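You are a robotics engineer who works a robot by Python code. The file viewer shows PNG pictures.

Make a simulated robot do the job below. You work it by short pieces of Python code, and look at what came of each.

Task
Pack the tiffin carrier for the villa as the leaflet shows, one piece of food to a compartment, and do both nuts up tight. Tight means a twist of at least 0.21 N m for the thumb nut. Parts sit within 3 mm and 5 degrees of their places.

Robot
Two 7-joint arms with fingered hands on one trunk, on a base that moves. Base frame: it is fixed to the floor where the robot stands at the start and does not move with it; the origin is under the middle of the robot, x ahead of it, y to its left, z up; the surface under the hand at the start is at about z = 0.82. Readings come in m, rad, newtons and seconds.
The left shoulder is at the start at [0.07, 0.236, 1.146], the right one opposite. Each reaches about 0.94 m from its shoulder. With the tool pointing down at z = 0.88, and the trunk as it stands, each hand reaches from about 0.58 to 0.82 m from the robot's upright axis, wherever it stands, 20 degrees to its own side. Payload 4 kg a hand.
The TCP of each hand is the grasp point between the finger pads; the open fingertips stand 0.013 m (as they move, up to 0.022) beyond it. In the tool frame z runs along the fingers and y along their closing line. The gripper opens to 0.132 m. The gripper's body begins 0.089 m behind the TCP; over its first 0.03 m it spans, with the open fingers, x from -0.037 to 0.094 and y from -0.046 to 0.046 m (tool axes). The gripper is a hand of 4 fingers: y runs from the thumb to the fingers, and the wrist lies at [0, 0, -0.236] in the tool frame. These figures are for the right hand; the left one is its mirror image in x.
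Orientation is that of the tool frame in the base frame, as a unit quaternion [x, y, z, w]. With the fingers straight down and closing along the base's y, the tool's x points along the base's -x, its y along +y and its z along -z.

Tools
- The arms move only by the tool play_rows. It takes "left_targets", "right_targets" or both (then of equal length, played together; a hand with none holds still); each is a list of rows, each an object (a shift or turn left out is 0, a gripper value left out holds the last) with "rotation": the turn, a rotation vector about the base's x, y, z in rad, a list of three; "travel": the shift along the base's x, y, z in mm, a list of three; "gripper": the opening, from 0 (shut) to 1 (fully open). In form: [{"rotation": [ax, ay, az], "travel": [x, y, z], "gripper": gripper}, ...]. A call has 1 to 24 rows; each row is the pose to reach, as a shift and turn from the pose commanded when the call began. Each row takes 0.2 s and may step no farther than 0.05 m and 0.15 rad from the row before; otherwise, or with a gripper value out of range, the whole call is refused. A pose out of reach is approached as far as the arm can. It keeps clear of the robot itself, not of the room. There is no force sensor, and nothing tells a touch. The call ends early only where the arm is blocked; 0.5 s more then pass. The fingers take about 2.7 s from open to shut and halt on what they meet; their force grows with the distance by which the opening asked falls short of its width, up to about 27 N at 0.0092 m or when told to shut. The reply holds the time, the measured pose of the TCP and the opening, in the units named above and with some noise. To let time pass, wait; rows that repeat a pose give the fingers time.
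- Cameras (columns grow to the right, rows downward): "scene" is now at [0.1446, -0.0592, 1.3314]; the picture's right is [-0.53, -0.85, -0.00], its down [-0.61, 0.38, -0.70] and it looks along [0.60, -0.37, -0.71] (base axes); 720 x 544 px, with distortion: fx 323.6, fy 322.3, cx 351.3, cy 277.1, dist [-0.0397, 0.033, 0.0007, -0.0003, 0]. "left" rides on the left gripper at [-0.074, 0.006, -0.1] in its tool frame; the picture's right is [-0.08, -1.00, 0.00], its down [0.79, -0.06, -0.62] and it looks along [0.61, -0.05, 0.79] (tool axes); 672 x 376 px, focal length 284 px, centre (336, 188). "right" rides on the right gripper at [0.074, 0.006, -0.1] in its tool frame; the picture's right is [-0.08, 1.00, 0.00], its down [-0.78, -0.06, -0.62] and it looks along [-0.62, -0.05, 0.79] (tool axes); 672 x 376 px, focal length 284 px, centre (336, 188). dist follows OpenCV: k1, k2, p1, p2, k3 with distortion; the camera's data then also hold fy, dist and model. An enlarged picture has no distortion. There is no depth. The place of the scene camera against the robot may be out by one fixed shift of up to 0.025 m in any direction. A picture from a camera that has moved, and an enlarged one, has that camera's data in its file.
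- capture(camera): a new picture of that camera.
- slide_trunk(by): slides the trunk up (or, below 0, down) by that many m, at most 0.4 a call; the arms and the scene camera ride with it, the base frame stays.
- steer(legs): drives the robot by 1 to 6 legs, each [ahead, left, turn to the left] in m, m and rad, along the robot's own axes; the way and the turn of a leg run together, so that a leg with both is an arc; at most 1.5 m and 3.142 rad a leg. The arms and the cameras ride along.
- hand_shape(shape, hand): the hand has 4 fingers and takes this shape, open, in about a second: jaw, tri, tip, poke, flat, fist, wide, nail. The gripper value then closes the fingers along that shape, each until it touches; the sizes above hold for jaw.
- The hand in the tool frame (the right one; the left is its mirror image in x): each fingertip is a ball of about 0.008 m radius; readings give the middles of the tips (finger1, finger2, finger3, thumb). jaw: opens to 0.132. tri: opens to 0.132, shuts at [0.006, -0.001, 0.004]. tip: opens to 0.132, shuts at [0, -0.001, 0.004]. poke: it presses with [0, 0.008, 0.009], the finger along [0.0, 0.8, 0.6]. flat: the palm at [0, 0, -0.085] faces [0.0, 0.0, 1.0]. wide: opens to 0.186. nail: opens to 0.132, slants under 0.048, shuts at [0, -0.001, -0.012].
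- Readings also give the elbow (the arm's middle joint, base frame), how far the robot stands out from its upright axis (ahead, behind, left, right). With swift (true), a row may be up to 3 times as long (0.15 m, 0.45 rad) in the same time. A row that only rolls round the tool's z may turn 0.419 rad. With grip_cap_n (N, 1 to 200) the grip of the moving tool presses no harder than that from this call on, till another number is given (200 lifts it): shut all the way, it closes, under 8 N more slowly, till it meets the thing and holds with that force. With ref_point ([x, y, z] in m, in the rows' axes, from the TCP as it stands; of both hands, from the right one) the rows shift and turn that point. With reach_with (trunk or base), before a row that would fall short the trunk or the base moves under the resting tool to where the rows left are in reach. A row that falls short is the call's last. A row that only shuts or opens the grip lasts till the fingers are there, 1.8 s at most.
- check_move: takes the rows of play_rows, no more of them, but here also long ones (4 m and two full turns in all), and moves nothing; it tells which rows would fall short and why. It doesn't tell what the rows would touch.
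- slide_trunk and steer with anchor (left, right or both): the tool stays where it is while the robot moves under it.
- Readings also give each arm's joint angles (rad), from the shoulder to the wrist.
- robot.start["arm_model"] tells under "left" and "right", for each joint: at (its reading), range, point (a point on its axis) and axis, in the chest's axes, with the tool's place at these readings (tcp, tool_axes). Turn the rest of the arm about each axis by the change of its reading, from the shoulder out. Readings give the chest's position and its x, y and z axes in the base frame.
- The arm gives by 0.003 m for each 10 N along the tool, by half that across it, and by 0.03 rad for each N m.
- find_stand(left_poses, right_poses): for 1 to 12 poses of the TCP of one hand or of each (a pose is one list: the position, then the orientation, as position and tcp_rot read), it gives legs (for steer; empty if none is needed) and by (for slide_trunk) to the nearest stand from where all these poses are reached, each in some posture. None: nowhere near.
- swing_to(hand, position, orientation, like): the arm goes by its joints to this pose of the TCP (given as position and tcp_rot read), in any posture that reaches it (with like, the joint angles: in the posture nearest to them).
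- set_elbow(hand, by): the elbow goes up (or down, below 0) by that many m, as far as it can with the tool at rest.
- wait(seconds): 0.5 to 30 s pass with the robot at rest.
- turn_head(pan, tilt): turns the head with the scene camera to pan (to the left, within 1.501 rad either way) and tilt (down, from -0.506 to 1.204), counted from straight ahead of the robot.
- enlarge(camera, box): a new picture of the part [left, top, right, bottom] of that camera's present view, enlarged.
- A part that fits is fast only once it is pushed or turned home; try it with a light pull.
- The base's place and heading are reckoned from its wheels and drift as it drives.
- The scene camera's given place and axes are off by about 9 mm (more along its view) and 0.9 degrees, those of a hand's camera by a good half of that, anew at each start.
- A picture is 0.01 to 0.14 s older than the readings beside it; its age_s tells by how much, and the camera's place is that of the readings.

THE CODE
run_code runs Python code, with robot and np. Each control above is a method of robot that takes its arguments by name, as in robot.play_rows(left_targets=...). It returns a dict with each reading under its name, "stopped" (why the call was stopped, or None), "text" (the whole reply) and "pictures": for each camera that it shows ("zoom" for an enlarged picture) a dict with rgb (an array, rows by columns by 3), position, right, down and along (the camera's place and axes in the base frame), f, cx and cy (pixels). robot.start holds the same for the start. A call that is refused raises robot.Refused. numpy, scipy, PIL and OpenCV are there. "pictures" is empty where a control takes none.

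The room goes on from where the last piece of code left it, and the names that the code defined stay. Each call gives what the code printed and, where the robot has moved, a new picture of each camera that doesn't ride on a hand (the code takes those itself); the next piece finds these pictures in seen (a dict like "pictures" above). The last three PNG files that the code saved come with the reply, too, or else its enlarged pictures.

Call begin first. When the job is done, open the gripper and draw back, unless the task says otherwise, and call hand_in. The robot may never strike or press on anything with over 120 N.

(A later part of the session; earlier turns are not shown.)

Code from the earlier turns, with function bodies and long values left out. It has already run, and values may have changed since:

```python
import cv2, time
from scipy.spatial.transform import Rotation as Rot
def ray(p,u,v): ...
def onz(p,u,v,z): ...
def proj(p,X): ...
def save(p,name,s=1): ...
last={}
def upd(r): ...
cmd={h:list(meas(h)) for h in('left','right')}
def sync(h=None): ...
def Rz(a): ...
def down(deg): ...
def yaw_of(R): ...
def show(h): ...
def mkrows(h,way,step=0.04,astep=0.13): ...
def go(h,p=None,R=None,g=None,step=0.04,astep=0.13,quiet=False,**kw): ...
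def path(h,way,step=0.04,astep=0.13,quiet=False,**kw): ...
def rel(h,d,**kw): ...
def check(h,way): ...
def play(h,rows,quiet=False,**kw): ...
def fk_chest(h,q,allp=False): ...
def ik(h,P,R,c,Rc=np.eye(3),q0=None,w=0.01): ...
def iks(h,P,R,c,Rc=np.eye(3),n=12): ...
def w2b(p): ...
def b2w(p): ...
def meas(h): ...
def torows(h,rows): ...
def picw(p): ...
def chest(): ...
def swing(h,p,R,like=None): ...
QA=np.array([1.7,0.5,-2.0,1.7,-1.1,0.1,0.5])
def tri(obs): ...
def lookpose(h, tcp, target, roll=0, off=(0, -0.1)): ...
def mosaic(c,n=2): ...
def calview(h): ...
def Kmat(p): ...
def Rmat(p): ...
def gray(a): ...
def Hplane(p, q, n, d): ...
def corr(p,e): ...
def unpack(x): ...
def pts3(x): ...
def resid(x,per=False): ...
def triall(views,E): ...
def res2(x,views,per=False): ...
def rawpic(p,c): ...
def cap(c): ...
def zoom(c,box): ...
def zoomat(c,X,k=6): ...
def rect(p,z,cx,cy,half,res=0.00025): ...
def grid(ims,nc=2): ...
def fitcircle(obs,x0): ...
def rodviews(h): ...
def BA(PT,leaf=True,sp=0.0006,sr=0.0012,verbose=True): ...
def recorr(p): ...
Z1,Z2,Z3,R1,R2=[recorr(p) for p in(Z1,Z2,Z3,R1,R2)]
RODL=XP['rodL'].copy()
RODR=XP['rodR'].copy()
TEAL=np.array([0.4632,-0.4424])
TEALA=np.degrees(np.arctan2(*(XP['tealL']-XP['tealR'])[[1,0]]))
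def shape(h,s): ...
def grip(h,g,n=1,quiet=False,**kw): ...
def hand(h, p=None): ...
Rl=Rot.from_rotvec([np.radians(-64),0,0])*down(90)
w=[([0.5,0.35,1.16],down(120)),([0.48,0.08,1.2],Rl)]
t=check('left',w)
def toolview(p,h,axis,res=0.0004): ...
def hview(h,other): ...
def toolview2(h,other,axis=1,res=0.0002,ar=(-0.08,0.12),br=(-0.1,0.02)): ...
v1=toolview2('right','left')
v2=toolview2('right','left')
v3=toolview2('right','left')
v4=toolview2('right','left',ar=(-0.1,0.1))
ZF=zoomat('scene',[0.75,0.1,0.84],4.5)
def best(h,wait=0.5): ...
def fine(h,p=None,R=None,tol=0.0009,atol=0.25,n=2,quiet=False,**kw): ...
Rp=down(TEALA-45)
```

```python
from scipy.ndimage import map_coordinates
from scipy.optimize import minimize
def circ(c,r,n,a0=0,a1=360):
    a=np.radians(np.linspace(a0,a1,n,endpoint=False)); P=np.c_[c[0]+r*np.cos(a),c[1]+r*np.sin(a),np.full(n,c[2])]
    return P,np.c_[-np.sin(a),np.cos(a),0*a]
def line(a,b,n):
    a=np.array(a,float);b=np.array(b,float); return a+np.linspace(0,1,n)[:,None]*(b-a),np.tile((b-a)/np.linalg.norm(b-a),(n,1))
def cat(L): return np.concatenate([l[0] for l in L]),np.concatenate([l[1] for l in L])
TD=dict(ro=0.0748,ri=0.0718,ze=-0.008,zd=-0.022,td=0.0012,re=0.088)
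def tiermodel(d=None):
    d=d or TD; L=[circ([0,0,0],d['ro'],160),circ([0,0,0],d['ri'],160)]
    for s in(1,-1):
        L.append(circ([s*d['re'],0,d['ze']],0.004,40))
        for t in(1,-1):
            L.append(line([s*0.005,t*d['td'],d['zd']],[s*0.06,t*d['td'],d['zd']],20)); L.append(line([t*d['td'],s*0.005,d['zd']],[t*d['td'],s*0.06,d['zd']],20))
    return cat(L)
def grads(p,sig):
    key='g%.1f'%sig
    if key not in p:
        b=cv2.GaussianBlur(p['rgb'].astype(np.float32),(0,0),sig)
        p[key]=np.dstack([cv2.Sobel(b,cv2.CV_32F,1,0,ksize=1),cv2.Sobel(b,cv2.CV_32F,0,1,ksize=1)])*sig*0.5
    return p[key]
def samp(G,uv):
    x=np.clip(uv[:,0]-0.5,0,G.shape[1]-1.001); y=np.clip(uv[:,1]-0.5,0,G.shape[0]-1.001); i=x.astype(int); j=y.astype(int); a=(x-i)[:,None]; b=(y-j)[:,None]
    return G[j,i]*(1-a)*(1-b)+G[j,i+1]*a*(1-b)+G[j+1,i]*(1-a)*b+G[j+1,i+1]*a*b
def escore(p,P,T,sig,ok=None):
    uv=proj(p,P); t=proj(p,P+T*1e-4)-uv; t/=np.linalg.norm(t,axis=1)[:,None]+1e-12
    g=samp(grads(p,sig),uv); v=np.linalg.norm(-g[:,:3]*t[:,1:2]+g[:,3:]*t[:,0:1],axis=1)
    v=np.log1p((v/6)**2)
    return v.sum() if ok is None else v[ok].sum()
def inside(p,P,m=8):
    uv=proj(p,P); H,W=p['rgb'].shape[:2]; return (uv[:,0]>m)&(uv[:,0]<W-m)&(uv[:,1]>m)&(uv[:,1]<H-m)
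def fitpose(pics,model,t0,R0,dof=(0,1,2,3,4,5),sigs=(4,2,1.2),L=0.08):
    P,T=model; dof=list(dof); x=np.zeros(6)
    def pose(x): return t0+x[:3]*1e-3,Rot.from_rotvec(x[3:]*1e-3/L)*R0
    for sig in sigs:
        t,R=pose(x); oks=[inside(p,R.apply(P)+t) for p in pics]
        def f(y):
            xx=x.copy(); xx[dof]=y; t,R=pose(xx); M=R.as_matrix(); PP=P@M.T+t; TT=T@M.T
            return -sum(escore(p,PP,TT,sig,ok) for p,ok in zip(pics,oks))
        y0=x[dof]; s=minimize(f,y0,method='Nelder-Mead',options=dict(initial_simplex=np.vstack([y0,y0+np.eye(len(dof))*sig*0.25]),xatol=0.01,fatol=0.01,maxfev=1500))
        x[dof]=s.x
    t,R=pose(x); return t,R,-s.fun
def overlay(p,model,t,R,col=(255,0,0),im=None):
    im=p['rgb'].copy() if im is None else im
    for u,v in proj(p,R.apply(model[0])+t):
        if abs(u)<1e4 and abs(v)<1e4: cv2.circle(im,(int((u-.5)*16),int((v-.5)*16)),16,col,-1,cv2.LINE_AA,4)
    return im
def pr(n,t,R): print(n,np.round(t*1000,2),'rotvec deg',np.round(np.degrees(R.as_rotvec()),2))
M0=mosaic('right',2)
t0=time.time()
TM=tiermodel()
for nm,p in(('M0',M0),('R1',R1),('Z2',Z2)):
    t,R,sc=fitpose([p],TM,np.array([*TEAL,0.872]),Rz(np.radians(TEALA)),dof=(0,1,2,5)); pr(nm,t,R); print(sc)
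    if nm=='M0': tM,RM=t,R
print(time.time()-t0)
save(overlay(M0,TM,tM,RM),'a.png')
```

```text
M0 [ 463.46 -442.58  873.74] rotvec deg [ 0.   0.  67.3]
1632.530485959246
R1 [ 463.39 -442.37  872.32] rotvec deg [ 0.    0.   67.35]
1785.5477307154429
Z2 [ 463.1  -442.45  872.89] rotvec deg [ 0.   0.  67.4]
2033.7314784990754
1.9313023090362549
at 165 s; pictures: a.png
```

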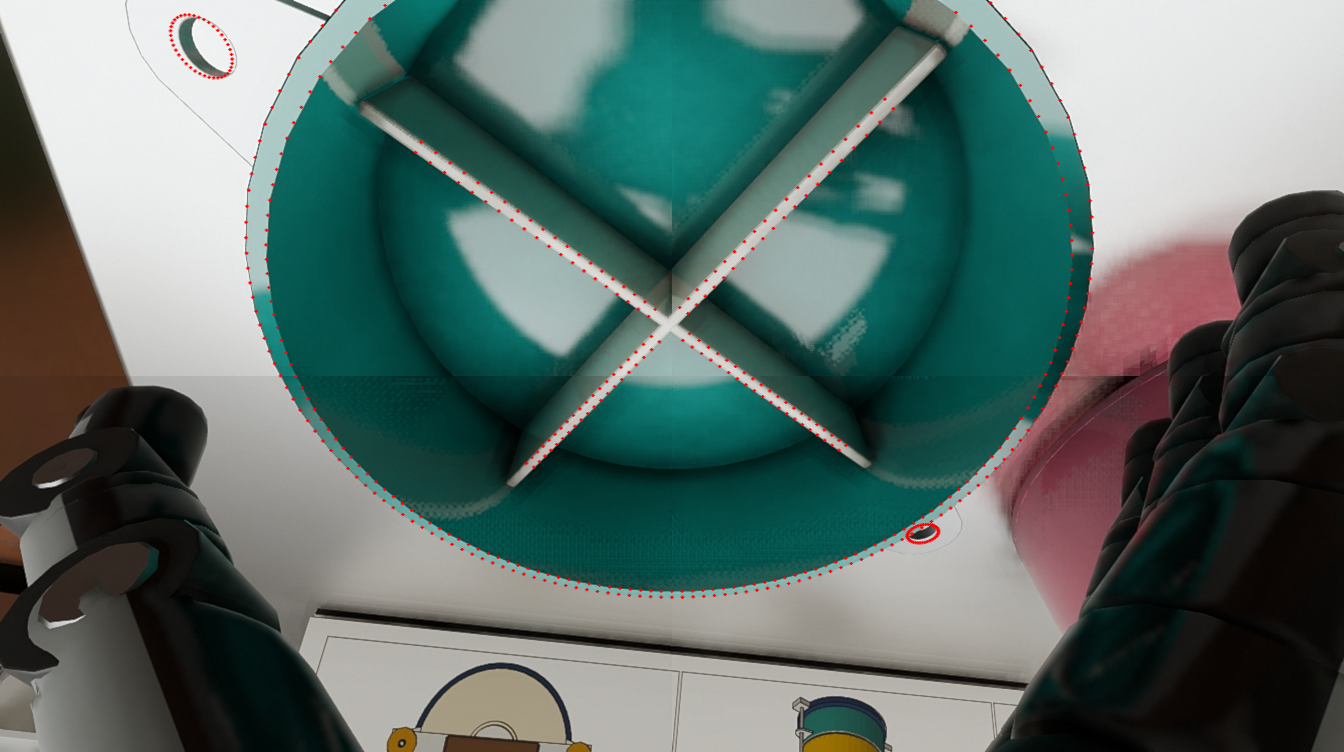

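```python
poses={}
for nm,p in(('M0',M0),('R1',R1),('Z2',Z2)): poses[nm]=(p,)+fitpose([p],TM,np.array([*TEAL,0.873]),Rz(np.radians(TEALA)),dof=(0,1,2,5))[:2]
for it in range(3):
    keys=['ri','ze','zd','td','re']
    def f(y):
        d=dict(TD); d.update({k:v*1e-3 for k,v in zip(keys,y)}); P,T=tiermodel(d)
        return -sum(escore(p,R.apply(P)+t,R.apply(T),1.2,inside(p,R.apply(P)+t)) for p,t,R in poses.values())
    y0=np.array([TD[k] for k in keys])*1e3
    s_=minimize(f,y0,method='Nelder-Mead',options=dict(initial_simplex=np.vstack([y0,y0+np.eye(5)*0.4]),xatol=0.01,fatol=0.01))
    TD.update({k:v*1e-3 for k,v in zip(keys,s_.x)}); TM=tiermodel(); print(s_.x,-s_.fun)
    for nm,(p,t,R) in list(poses.items()): poses[nm]=(p,)+fitpose([p],TM,t,R,dof=(0,1,2,5),sigs=(2,1.2))[:2]
for nm,(p,t,R) in poses.items(): pr(nm,t,R)
grip('right',0.86,grip_cap_n=12)
grip('right',0.6,n=2)
M1=mosaic('right',2); t,R,sc=fitpose([M1],TM,*poses['M0'][1:]); pr('closed',t,R)
def inhand(h,p,t,R):
    th,Rh=hand(h,p); return Rh.inv().apply(t-th),Rh.inv()*R
G1=inhand('right',M1,t,R); print(G1[0])
rel('right',[0,0,0.02],step=0.007)
M2=mosaic('right',2); th,Rh=hand('right',M2); t,R,sc=fitpose([M2],TM,th+Rh.apply(G1[0]),Rh*G1[1]); pr('lifted',t,R)
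G2=inhand('right',M2,t,R); print(G2[0],np.degrees((G2[1]*G1[1].inv()).as_rotvec()),last['right_grip_width'],last['right_fingertips'])
save(overlay(M2,TM,t,R),'a.png')
```

```text
[ 71.6853  -9.0457 -22.2272   1.3486  87.762 ] 5746.266578655826
[ 71.6366  -9.1172 -22.3382   1.3484  87.7327] 5790.964355557156
[ 71.6123  -9.1476 -22.3797   1.3482  87.7137] 5800.046012046128
M0 [ 463.48 -442.59  873.89] rotvec deg [ 0.   0.  67.3]
R1 [ 463.28 -442.38  872.92] rotvec deg [ 0.    0.   67.37]
Z2 [ 462.81 -442.01  873.79] rotvec deg [ 0.    0.   67.35]
right g 0.86 w 0.1556 [[0.0235, 0.0883, -0.0041], [0.0001, 0.0879, -0.0027], [-0.0237, 0.0881, -0.0028], [0.0003, -0.0899, -0.0042]]
right g 0.6 w 0.1445 [[0.0231, 0.0795, 0.0023], [0.0002, 0.0842, 0.0004], [-0.0235, 0.08, 0.0019], [-0.0001, -0.0835, -0.0012]]
closed [ 463.53 -443.34  873.2 ] rotvec deg [ 0.06  0.02 67.32]
[ 0.      0.0009 -0.009 ]
right pos [ 0.4621 -0.4435  0.8822] err mm [-1.1 -1.1 -0.8] rot err deg [ 0.43  0.15 -0.26] yaw 21.9 w 0.1466 t 169.0
lifted [ 463.36 -442.07  890.3 ] rotvec deg [ 0.   -0.33 67.49]
[-0.      0.0011 -0.009 ] [-0.1432 -0.4909 -0.072 ] 0.1466 [[0.0231, 0.0795, 0.0023], [-0.0004, 0.0828, 0.0005], [-0.0237, 0.0787, 0.0019], [-0.0001, -0.0835, -0.0012]]
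at 169 s; pictures: scene, a.png
```

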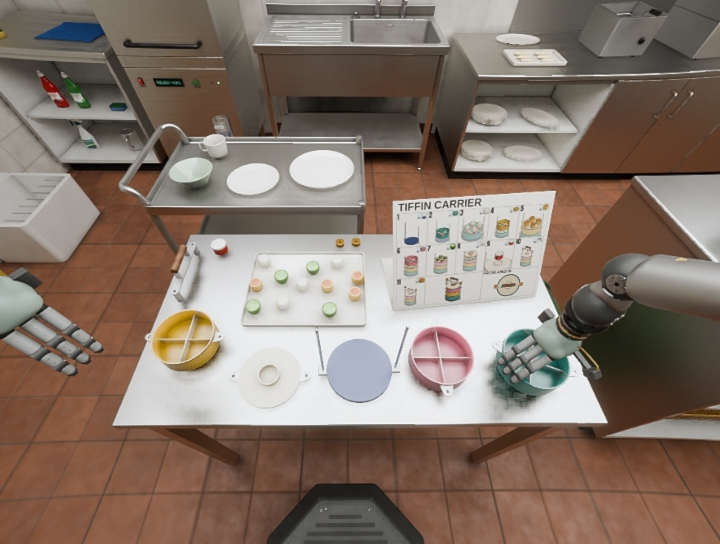

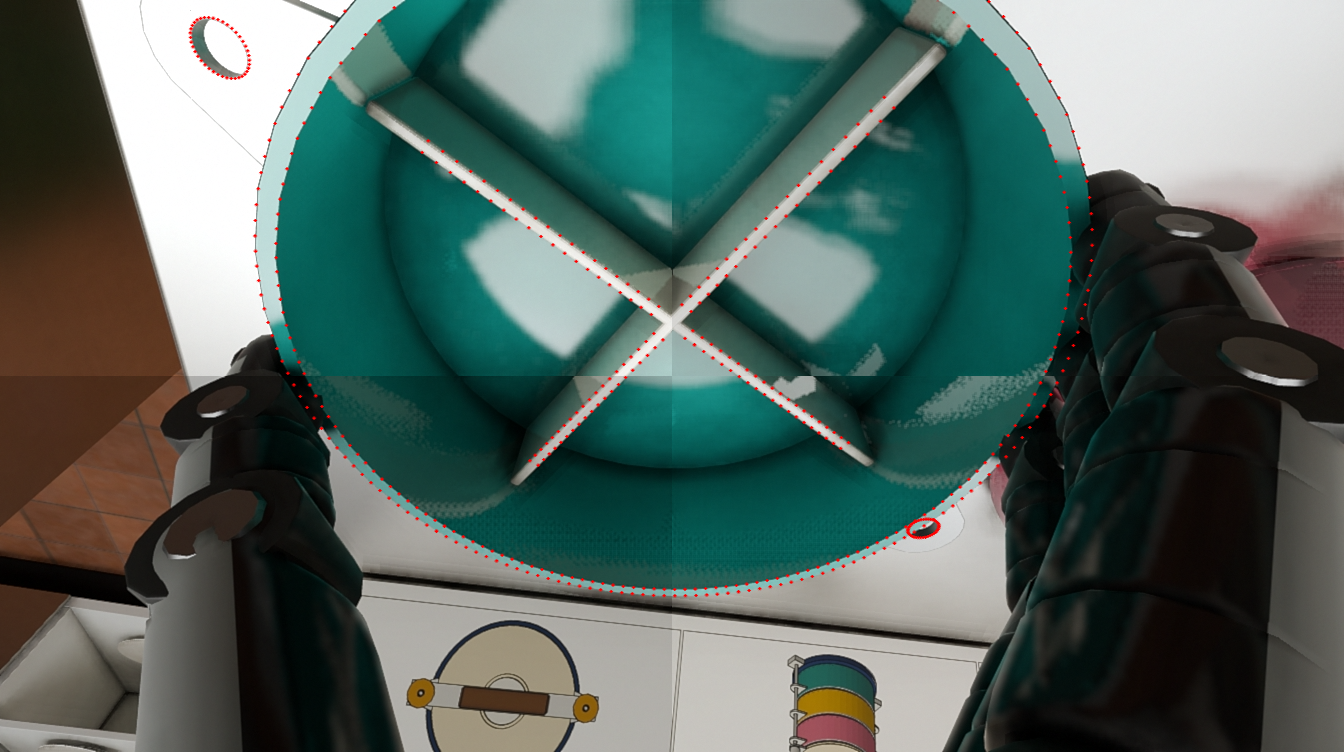

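```python
def carrier():
    c=(RODL+RODR)/2; d=RODL-RODR; return c,np.degrees(np.arctan2(d[1],d[0]))
CC,CA=carrier(); print(CC,CA)
def handfor(G,t,R):
    Rh=R*G[1].inv(); return np.array(t)-Rh.apply(G[0]),Rh
def track(h,G,model,sigs=(4,2,1.2),**kw):
    M=mosaic(h,2); th,Rh=hand(h,M); t,R,sc=fitpose([M],model,th+Rh.apply(G[0]),Rh*G[1],sigs=sigs,**kw)
    Gn=inhand(h,M,t,R); pr('  part',t,R); print('  slip mm',np.round((Gn[0]-G[0])*1000,2),'deg',np.round(np.degrees((Gn[1]*G[1].inv()).as_rotvec()),2),'score %.0f'%sc,'w',last[h+'_grip_width'])
    return Gn,M,t,R
G=G2; Rt=Rz(np.radians(CA))
p,R=handfor(G,[CC[0],CC[1],1.115],Rt)
w=[([*TEAL,1.0],None),([0.46,-0.3,1.106],R),(p,R)]
t=check('right',w); print(t); assert 'every row' in t
path('right',w,step=0.03)
G,M,t,R=track('right',G,TM)
fine('right',*handfor(G,[CC[0],CC[1],1.058],Rt),step=0.015)
G,M,t,R=track('right',G,TM)
save(overlay(M,TM,t,R),'a.png')
ZL=zoomat('scene',RODL,6); ZR=zoomat('scene',RODR,6); save(grid([ZL,ZR]),'b.png')
```

```text
[ 0.4604 -0.0328  1.0398] 92.22974749605925
every row is in reach
right fingertips at the last pose, as now bent (base frame): [[0.368, -0.356, 1.104], [0.386, -0.341, 1.105], [0.408, -0.333, 1.103], [0.471, -0.483, 1.105]]
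right pos [ 0.4611 -0.0354  1.1049] err mm [ 0.1 -1.8 -1.1] rot err deg [ 0.33 -0.16 -0.2 ] yaw 46.3 w 0.1454 t 174.0
  part [ 462.88  -33.91 1113.75] rotvec deg [ 0.15  0.21 92.13]
  slip mm [-0.36 -0.35  0.67] deg [-0.03  0.5  -0.05] score 1882 w 0.1454
right at [ 0.4596 -0.0332  1.0487] err [-1.   0.3 -1. ] [-0.27 -0.03 -0.09] it 2
  part [ 459.21  -31.79 1056.87] rotvec deg [-0.27  0.7  92.1 ]
  slip mm [-0.06  0.11  0.17] deg [0.05 0.41 0.01] score 1845 w 0.1452
at 178 s; pictures: scene, a.png, b.png
```

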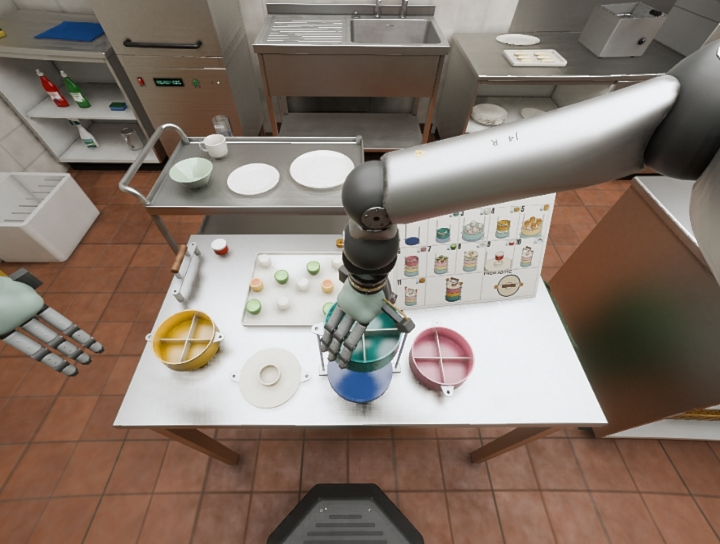

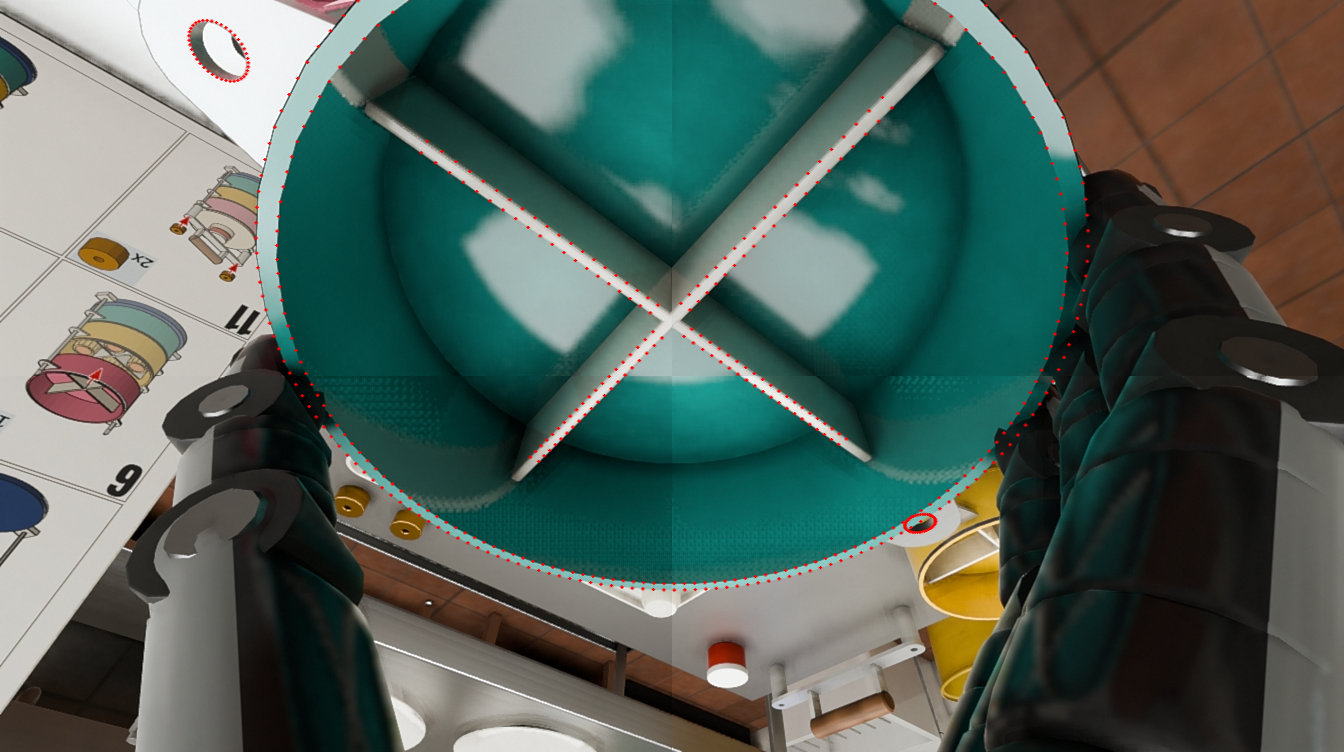

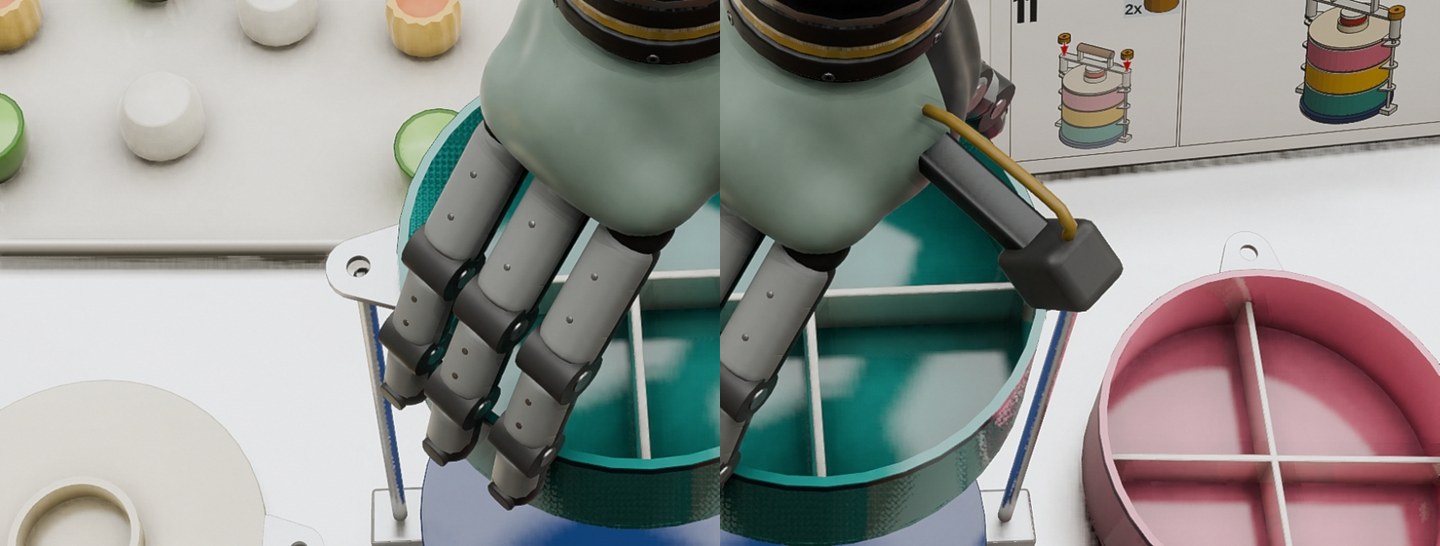

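```python
def holeview(p,rod,hole,half=0.008,res=0.00005):
    im=rect(p,rod[2],rod[0],rod[1],half,res)
    def put(P,col):
        o=p['position']; Q=o+(P-o)*((rod[2]-o[2])/(P[:,2]-o[2]))[:,None]
        for q in Q: cv2.circle(im,(int((rod[1]+half-q[1])/res),int((rod[0]+half-q[0])/res)),1,col,-1)
    put(circ(rod,0.002,24)[0],(0,200,0))
    if hole is not None: put(circ(hole,0.004,36)[0],(255,0,0))
    return im
def holes(t,R,ze=None,re=0.0878):
    ze=TD['ze'] if ze is None else ze
    a=t+R.apply([re,0,ze]); b=t+R.apply([-re,0,ze]); return (a,b) if a[1]>b[1] else (b,a)
def holecheck(h,t,R,ze=None,name='a.png'):
    hl,hr=holes(t,R,ze); print('  holeL-rod',np.round((hl-RODL)*1000,1),'holeR-rod',np.round((hr-RODR)*1000,1))
    ims=[holeview(zoomat(c,rod,6),rod,hh) for c in(h,'scene') for rod,hh in((RODL,hl),(RODR,hr))]
    save(grid(ims,4),name)
d=np.array([CC[0],CC[1],1.054])-t; rel('right',d,step=0.002); upd(robot.wait(seconds=0.5))
G,M,t,R=track('right',G,TM); holecheck('right',t,R)
```

```text
right pos [ 0.4597 -0.0333  1.0446] err mm [-2.   1.2 -2.2] rot err deg [-0.25 -0.07 -0.04] yaw 46.4 w 0.1452 t 178.5
  part [ 460.55  -31.77 1051.76] rotvec deg [-0.44  1.64 92.1 ]
  slip mm [ 0.01 -0.04  0.17] deg [0.12 0.89 0.01] score 1825 w 0.1438
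  holeL-rod [0.3 0.7 0.8] holeR-rod [-0.1  0.9  4.8]
at 179 s; pictures: scene, a.png
```

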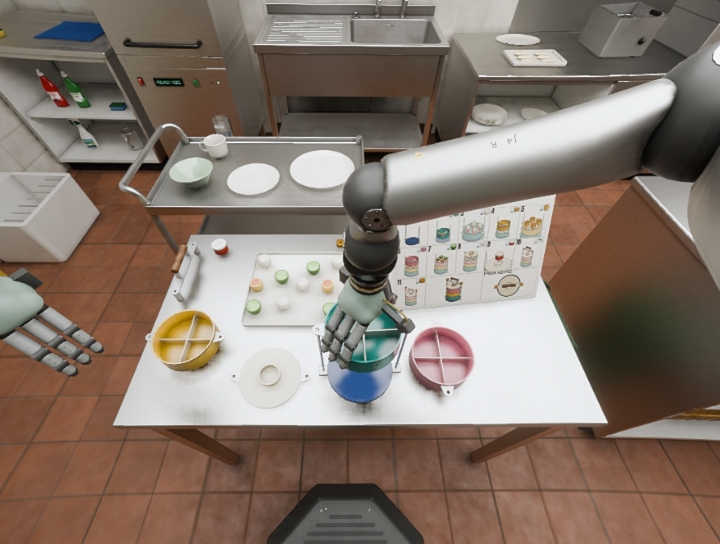

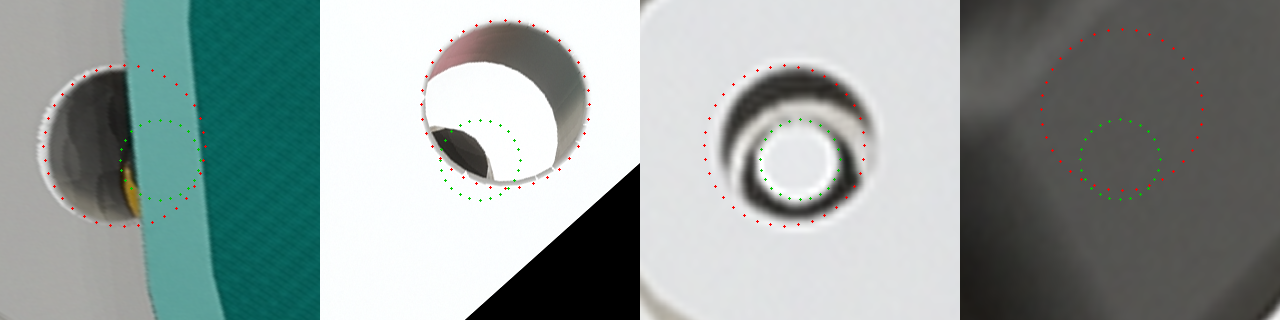

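```python
z=zoomat('right',RODR,6); save(z,'a.png',1.5); print(proj(z,RODR)*1.5)
print(last['right_fingertips'])
upd(robot.wait(seconds=2)); G,M,t,R=track('right',G,TM)
Rl=Rot.from_rotvec([0,0,np.radians(35)])*Rot.from_rotvec([np.radians(-60),0,0])*down(90)
c,Rc=chest()
for tcp in([0.33,0.2,1.0],[0.3,0.15,1.0],[0.36,0.22,1.02]):
    R_=lookpose('left',tcp,np.array([0.46,-0.03,1.03]),0,off=(0,-0.2)); q,e,mg=ik('left',tcp,R_,c,Rc,q0=QA,w=0.03); print(tcp,R_.as_matrix().T,e,mg,q)
```

```text
[[502.1054 188.9516]]
[[0.0231, 0.0795, 0.0023], [0.0006, 0.0829, -0.0002], [-0.0231, 0.0797, 0.0035], [0.0009, -0.0828, 0.0001]]
  part [ 460.58  -31.77 1051.92] rotvec deg [-0.32  1.05 92.08]
  slip mm [-0.01 -0.01 -0.15] deg [-0.11 -0.53  0.01] score 1848 w 0.1451
[0.33, 0.2, 1.0] [[ 0.568  -0.0072  0.823 ]
 [-0.7759 -0.3381  0.5326]
 [ 0.2744 -0.9411 -0.1976]] 3.896666217746444e-05 0.6141640407111741 [ 0.0365  1.3487 -1.0898  1.8991  0.0607  0.7301 -0.4307]
[0.3, 0.15, 1.0] [[ 0.4547  0.0531  0.8891]
 [-0.7314 -0.5474  0.4068]
 [ 0.5083 -0.8352 -0.2101]] 0.00015196424094304957 0.41853573635510255 [-0.0801  1.3046 -1.2591  2.0947  0.4264  0.406  -0.6293]
[0.36, 0.22, 1.02] [[ 0.6744 -0.1079  0.7305]
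 [-0.7309 -0.2378  0.6397]
 [ 0.1046 -0.9653 -0.2393]] 1.4675191830040025e-05 0.7053253220891849 [ 0.1451  1.3209 -0.9112  1.8079 -0.3759  0.8437 -0.3878]
at 181 s; pictures: scene, a.png
```

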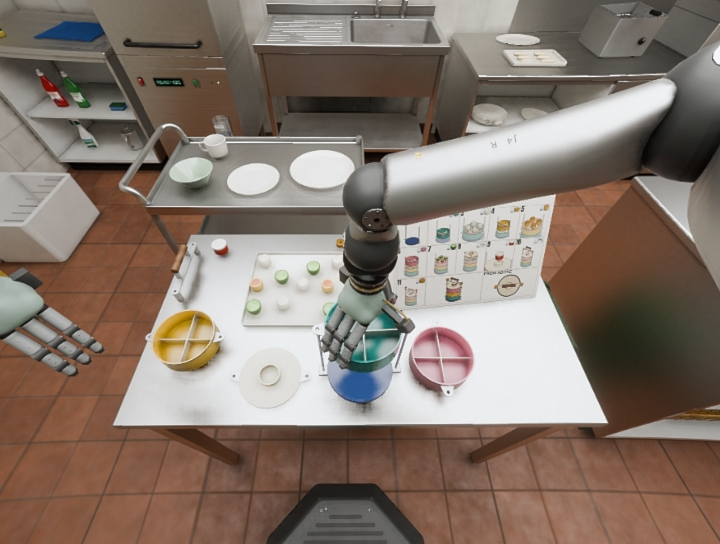

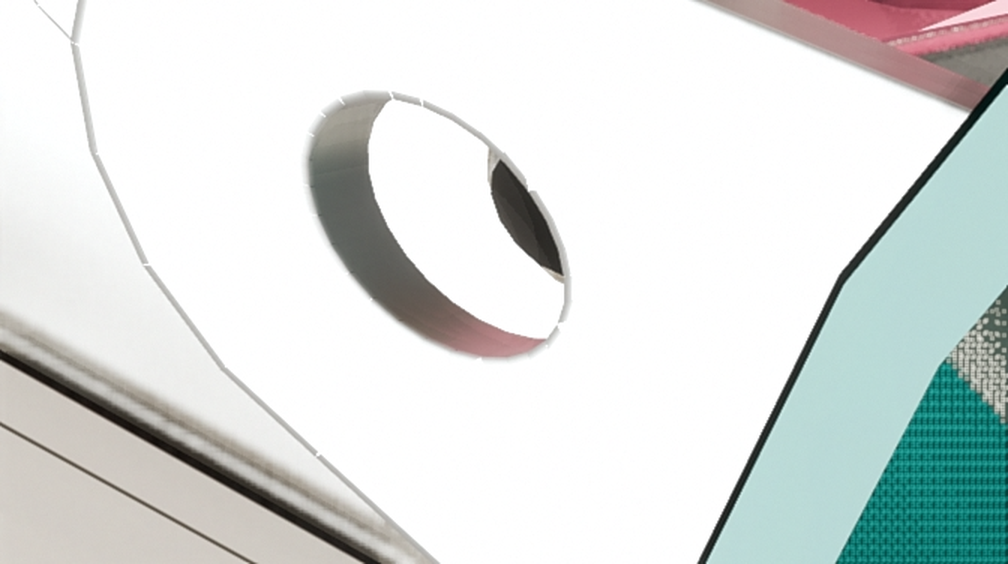

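```python
rel('right',[0,0,-0.005],step=0.0015); upd(robot.wait(seconds=0.5))
G,M,t,R=track('right',G,TM); holecheck('right',t,R)
```

```text
right pos [ 0.4612 -0.0353  1.0404] err mm [-0.5 -0.8 -1.4] rot err deg [-0.31  0.03 -0.04] yaw 46.4 w 0.1451 t 182.0
  part [ 459.98  -33.41 1048.45] rotvec deg [-0.22  0.94 92.17]
  slip mm [ 0.07 -0.07  0.01] deg [-0.08 -0.07 -0.05] score 1847 w 0.1451
  holeL-rod [-0.4 -0.9 -1.6] holeR-rod [-0.5 -0.7  0.6]
at 183 s; pictures: scene, a.png
```

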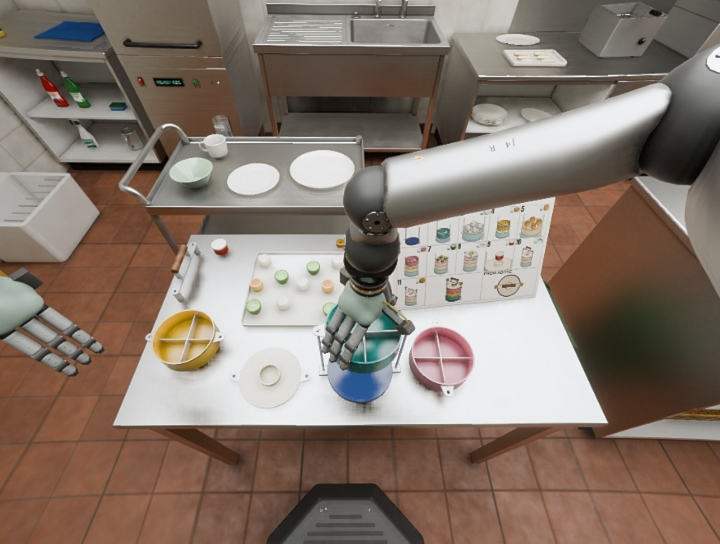

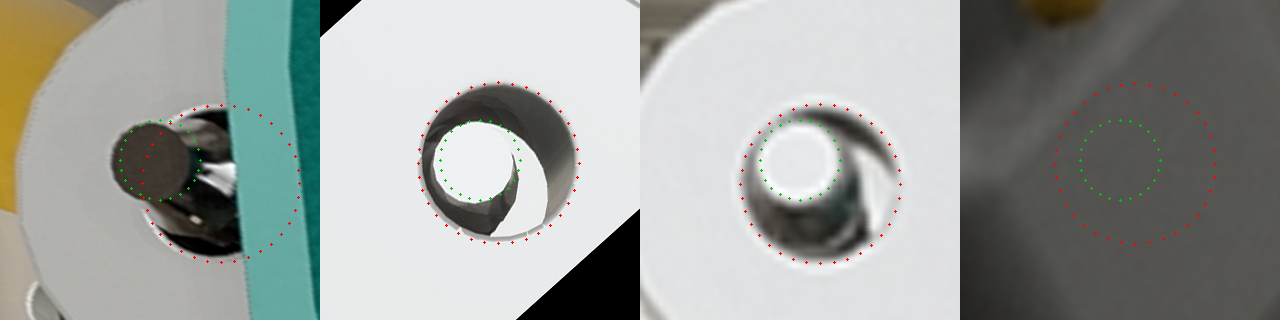

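```python
rel('right',[0.0003,0.0008,-0.006],step=0.002)
for dz in(0.03,0.04,0.04,0.035):
    rel('right',[0,0,-dz],step=0.007,quiet=True); upd(robot.wait(seconds=0.5))
    G,M,t,R=track('right',G,TM)
    e=CC[:2]-t[:2]
    if np.linalg.norm(e)>0.0012: rel('right',[*(0.5*e),0],quiet=True)
save(overlay(M,TM,t,R),'a.png'); save(zoomat('scene',[CC[0],CC[1],0.93],4),'b.png',1.3)
```

```text
right pos [ 0.4625 -0.0335  1.0357] err mm [ 0.4  0.2 -0.1] rot err deg [-0.37  0.13 -0.15] yaw 46.3 w 0.1451 t 183.6
  part [ 460.26  -32.12 1012.61] rotvec deg [-0.15  1.21 92.14]
  slip mm [-0.04  0.07  0.03] deg [ 0.04  0.01 -0.03] score 1757 w 0.1451
  part [460.54 -32.44 971.92] rotvec deg [-0.08  1.28 92.25]
  slip mm [ 0.   -0.1   0.18] deg [-0.03  0.14 -0.03] score 1711 w 0.1451
  part [461.62 -32.41 931.22] rotvec deg [-0.04  1.97 92.24]
  slip mm [-0.06 -0.06  0.4 ] deg [-0.09  0.61 -0.05] score 1796 w 0.1451
  part [460.29 -32.97 895.86] rotvec deg [-0.04  1.7  92.32]
  slip mm [-0.03 -0.    0.11] deg [-0.04 -0.36 -0.03] score 1765 w 0.145
at 192 s; pictures: scene, a.png, b.png
```

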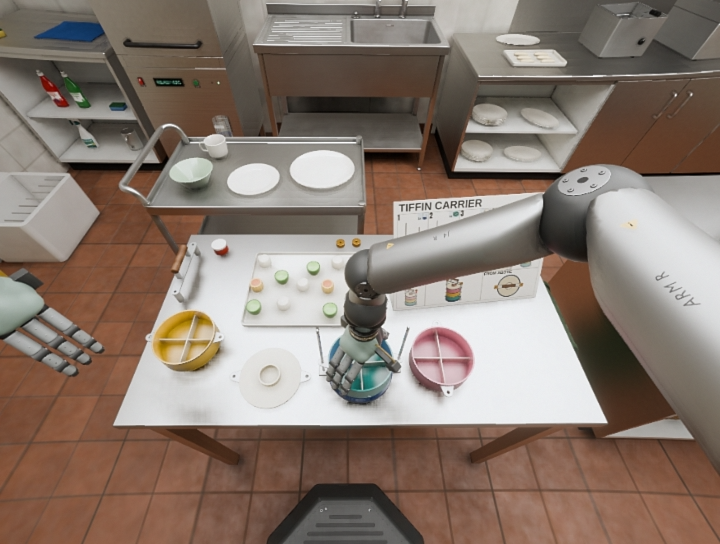

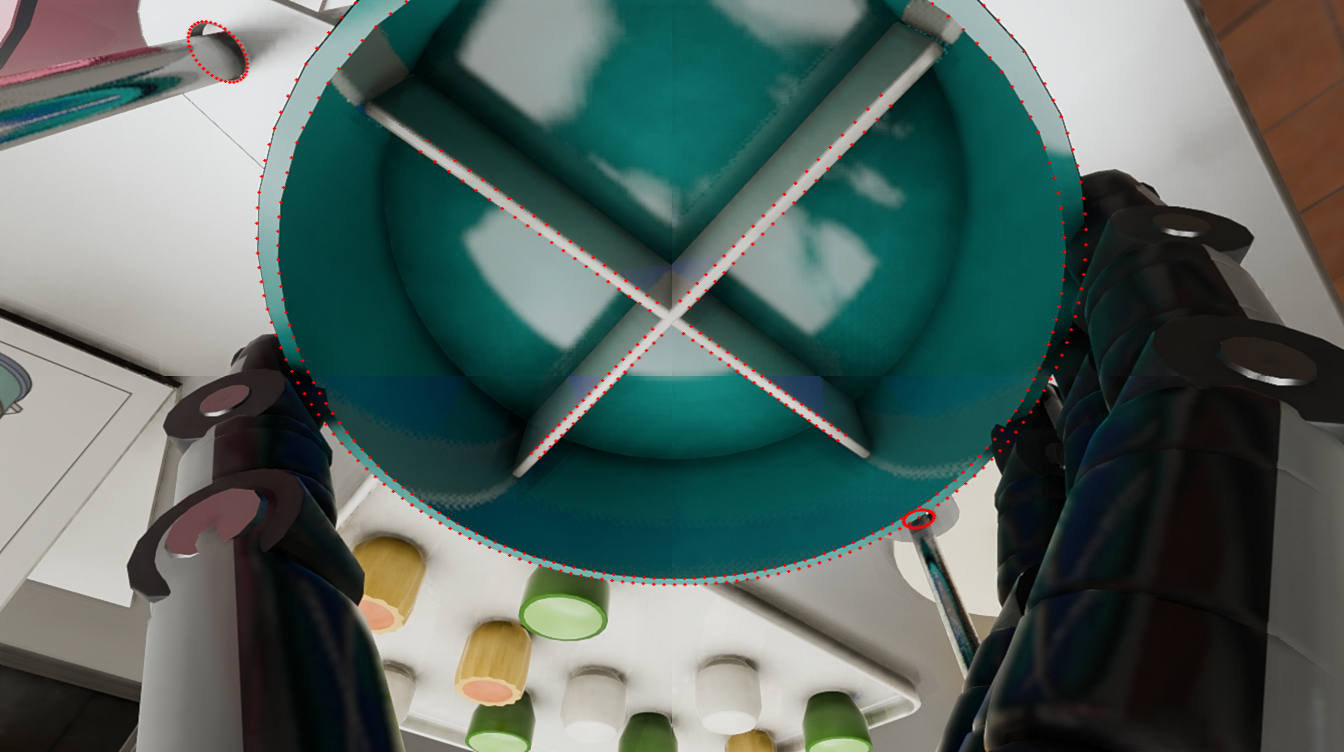

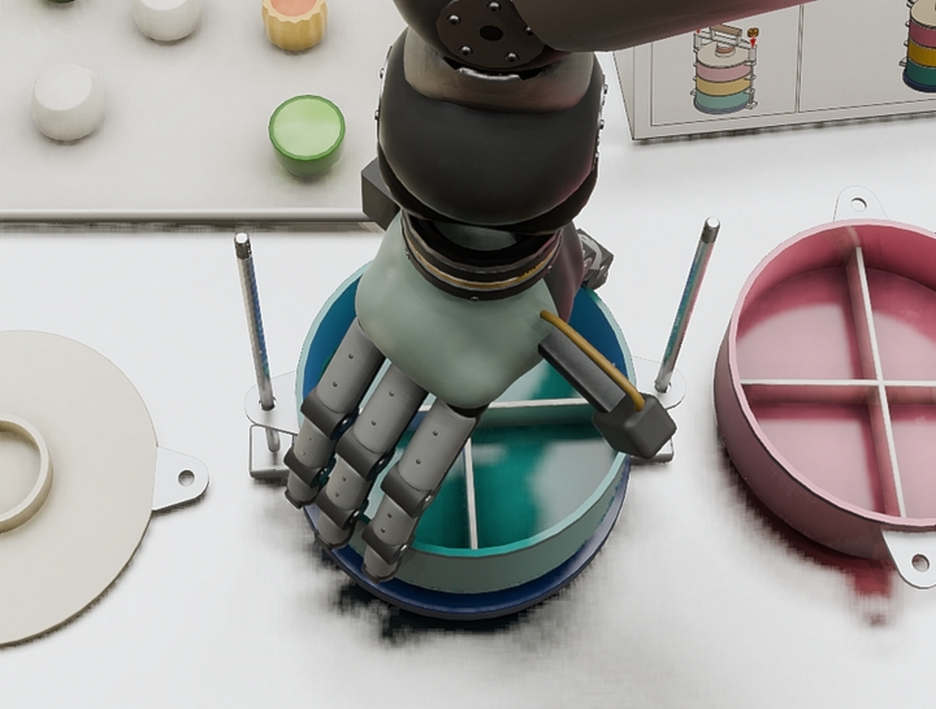

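```python
for dz in(0.008,0.004,0.002):
    rel('right',[0,0,-dz],step=0.002,quiet=True); upd(robot.wait(seconds=0.5))
    G,M,t,R=track('right',G,TM)
```

```text
part [459.84 -32.56 889.2 ] rotvec deg [ 0.14  1.49 92.16]
  slip mm [-0.02  0.01  0.04] deg [ 0.01 -0.03  0.02] score 1790 w 0.145
  part [459.88 -32.28 886.07] rotvec deg [-0.01  0.8  92.34]
  slip mm [0.   0.   0.03] deg [-0.01 -0.63 -0.03] score 1777 w 0.145
  part [461.18 -32.32 883.96] rotvec deg [ 0.03  0.03 92.36]
  slip mm [ 0.02  0.07 -0.16] deg [ 0.02 -0.59 -0.01] score 1761 w 0.1451
at 196 s; pictures: scene, 458_zoom.png, 459_zoom.png, 460_zoom.png
```

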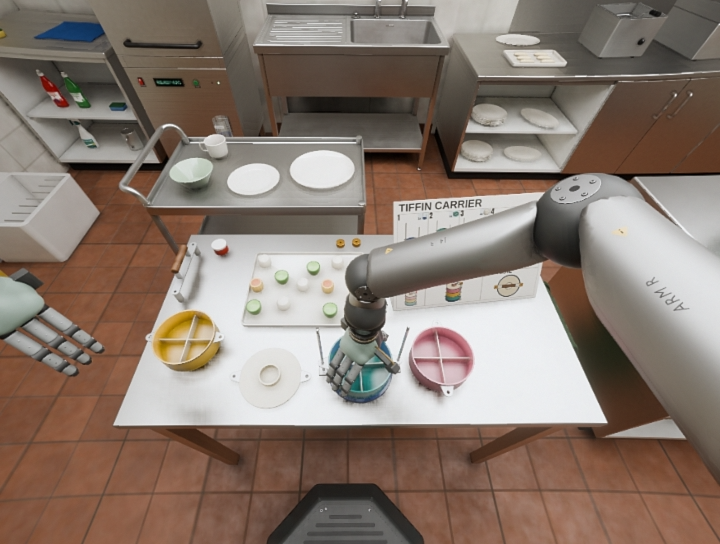

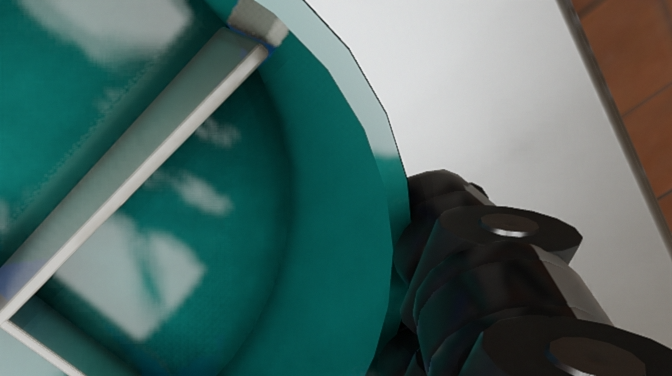

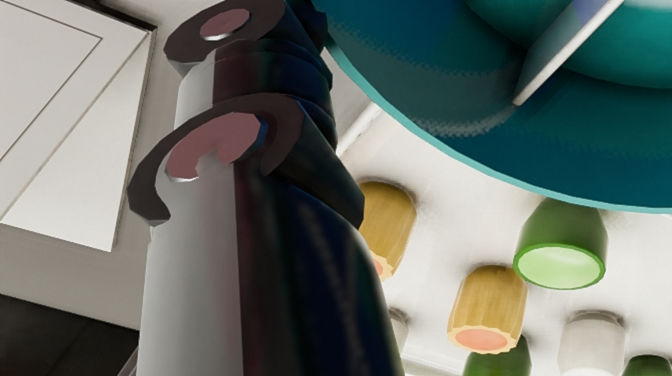

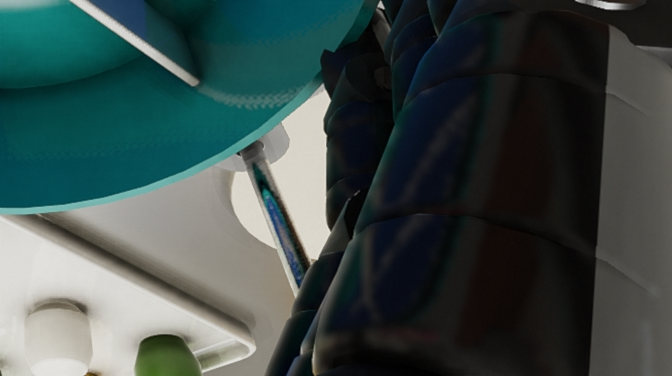

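```python
grip('right',0.93,n=2)
rel('right',[0,0,0.03],step=0.01,quiet=True)
go('right',[CC[0],CC[1],1.10],step=0.03)
upd(robot.wait(seconds=0.5)); M=mosaic('right',2)
t,R,sc=fitpose([M],TM,np.array([CC[0],CC[1],0.884]),Rz(np.radians(CA)),dof=(0,1,2,5)); pr('teal',t,R)
path('right',[([0.55,0.0,1.12],down(20)),([0.6,0.0,1.08],down(20))]); upd(robot.wait(seconds=0.5))
F1=mosaic('right',3); save(F1,'a.png',0.7)
path('right',[([0.55,-0.1,1.13],down(20)),([0.47,-0.35,1.08],down(30)),([0.4,-0.52,1.03],down(30))])
ZF=zoomat('scene',[0.745,0.125,0.84],4.8); save(ZF,'b.png',1.5)
```

```text
right g 0.93 w 0.1729 [[0.0232, 0.0945, -0.0083], [-0.0001, 0.0942, -0.0084], [-0.0228, 0.0934, -0.0076], [-0.0003, -0.0956, -0.0107]]
right pos [ 0.4585 -0.032   1.0988] err mm [-1.8  0.8 -1.2] rot err deg [-0.27  0.19  0.1 ] yaw 46.6 w 0.1728 t 200.3
teal [460.58 -32.51 884.94] rotvec deg [ 0.    0.   92.42]
right pos [ 0.5966 -0.0011  1.0786] err mm [-3.4 -1.1 -1.4] rot err deg [-0.18  0.18 -0.06] yaw 19.9 w 0.1728 t 202.6
Traceback (most recent call last):
  File "code44", line 8, in <module>
    F1=mosaic('right',3); save(F1,'a.png',0.7)
  File "code15", line 11, in mosaic
    assert abs(ox-round(ox))<0.11 and abs(oy-round(oy))<0.11 and abs(t['f']-t0['f'])<0.2,(ox,oy)
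           ^^^^^^^^^^^^^^^^^^^^^^^^^^^^^^^^^^^^^^^^^^^^^^^^^^^^^^^^^^^^^^^^^^^^^^^^^^^^^
AssertionError: (5.2999999999999545, 376.0)
at 203 s; pictures: scene, 478_zoom.png, 479_zoom.png, 480_zoom.png
```

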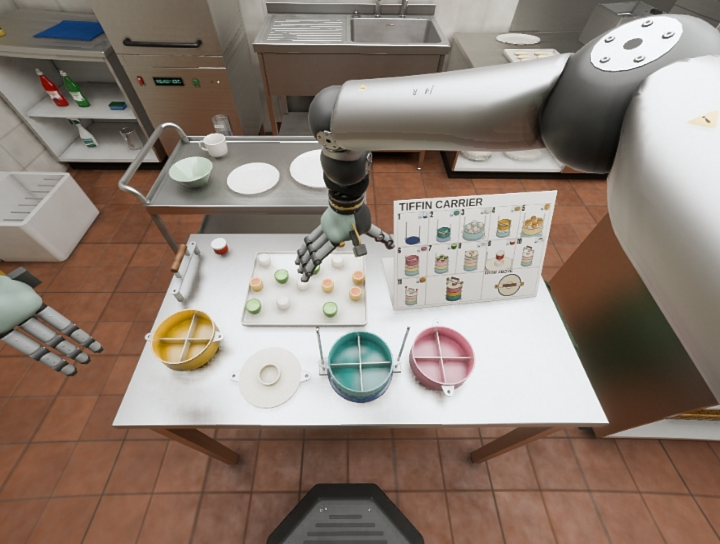

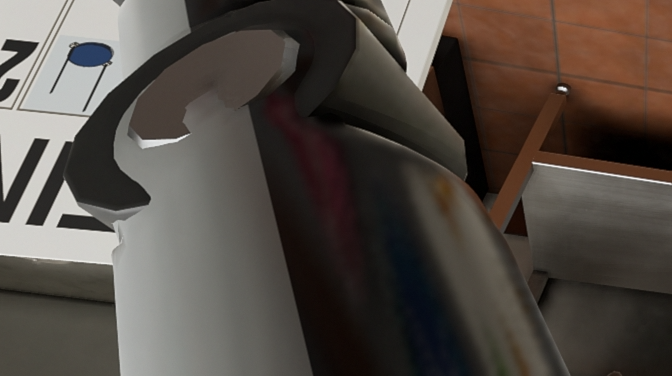

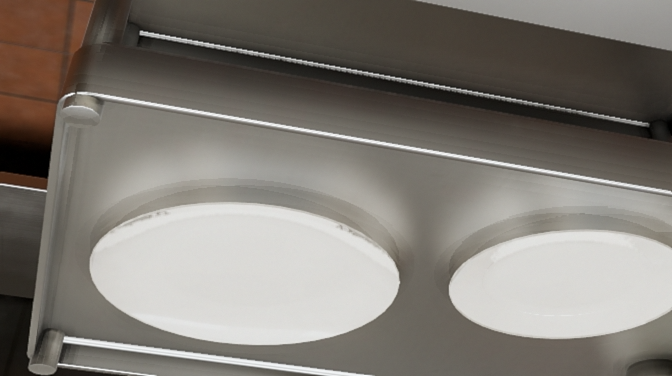

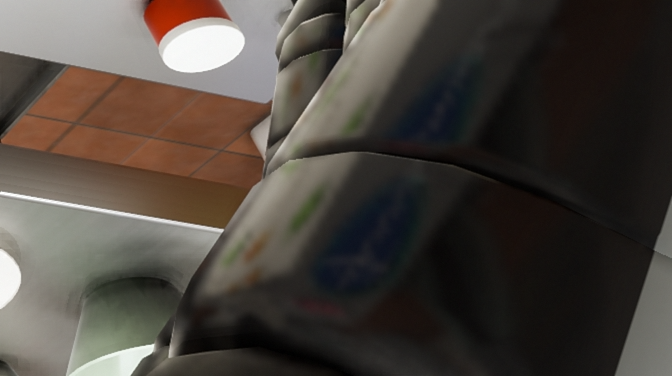

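```python
F1=mosaic('right',2); save(F1,'a.png')
path('right',[([0.55,-0.1,1.13],down(20)),([0.47,-0.35,1.08],down(30)),([0.4,-0.52,1.03],down(30))]); upd(robot.wait(seconds=0.5))
ZF=zoomat('scene',[0.745,0.125,0.84],4.8); save(ZF,'b.png',1.5)
```

```text
right pos [ 0.3985 -0.5179  1.0279] err mm [-1.5  2.1 -2.1] rot err deg [0.06 0.15 0.17] yaw 30.2 w 0.1728 t 207.6
at 208 s; pictures: scene, a.png, b.png
```

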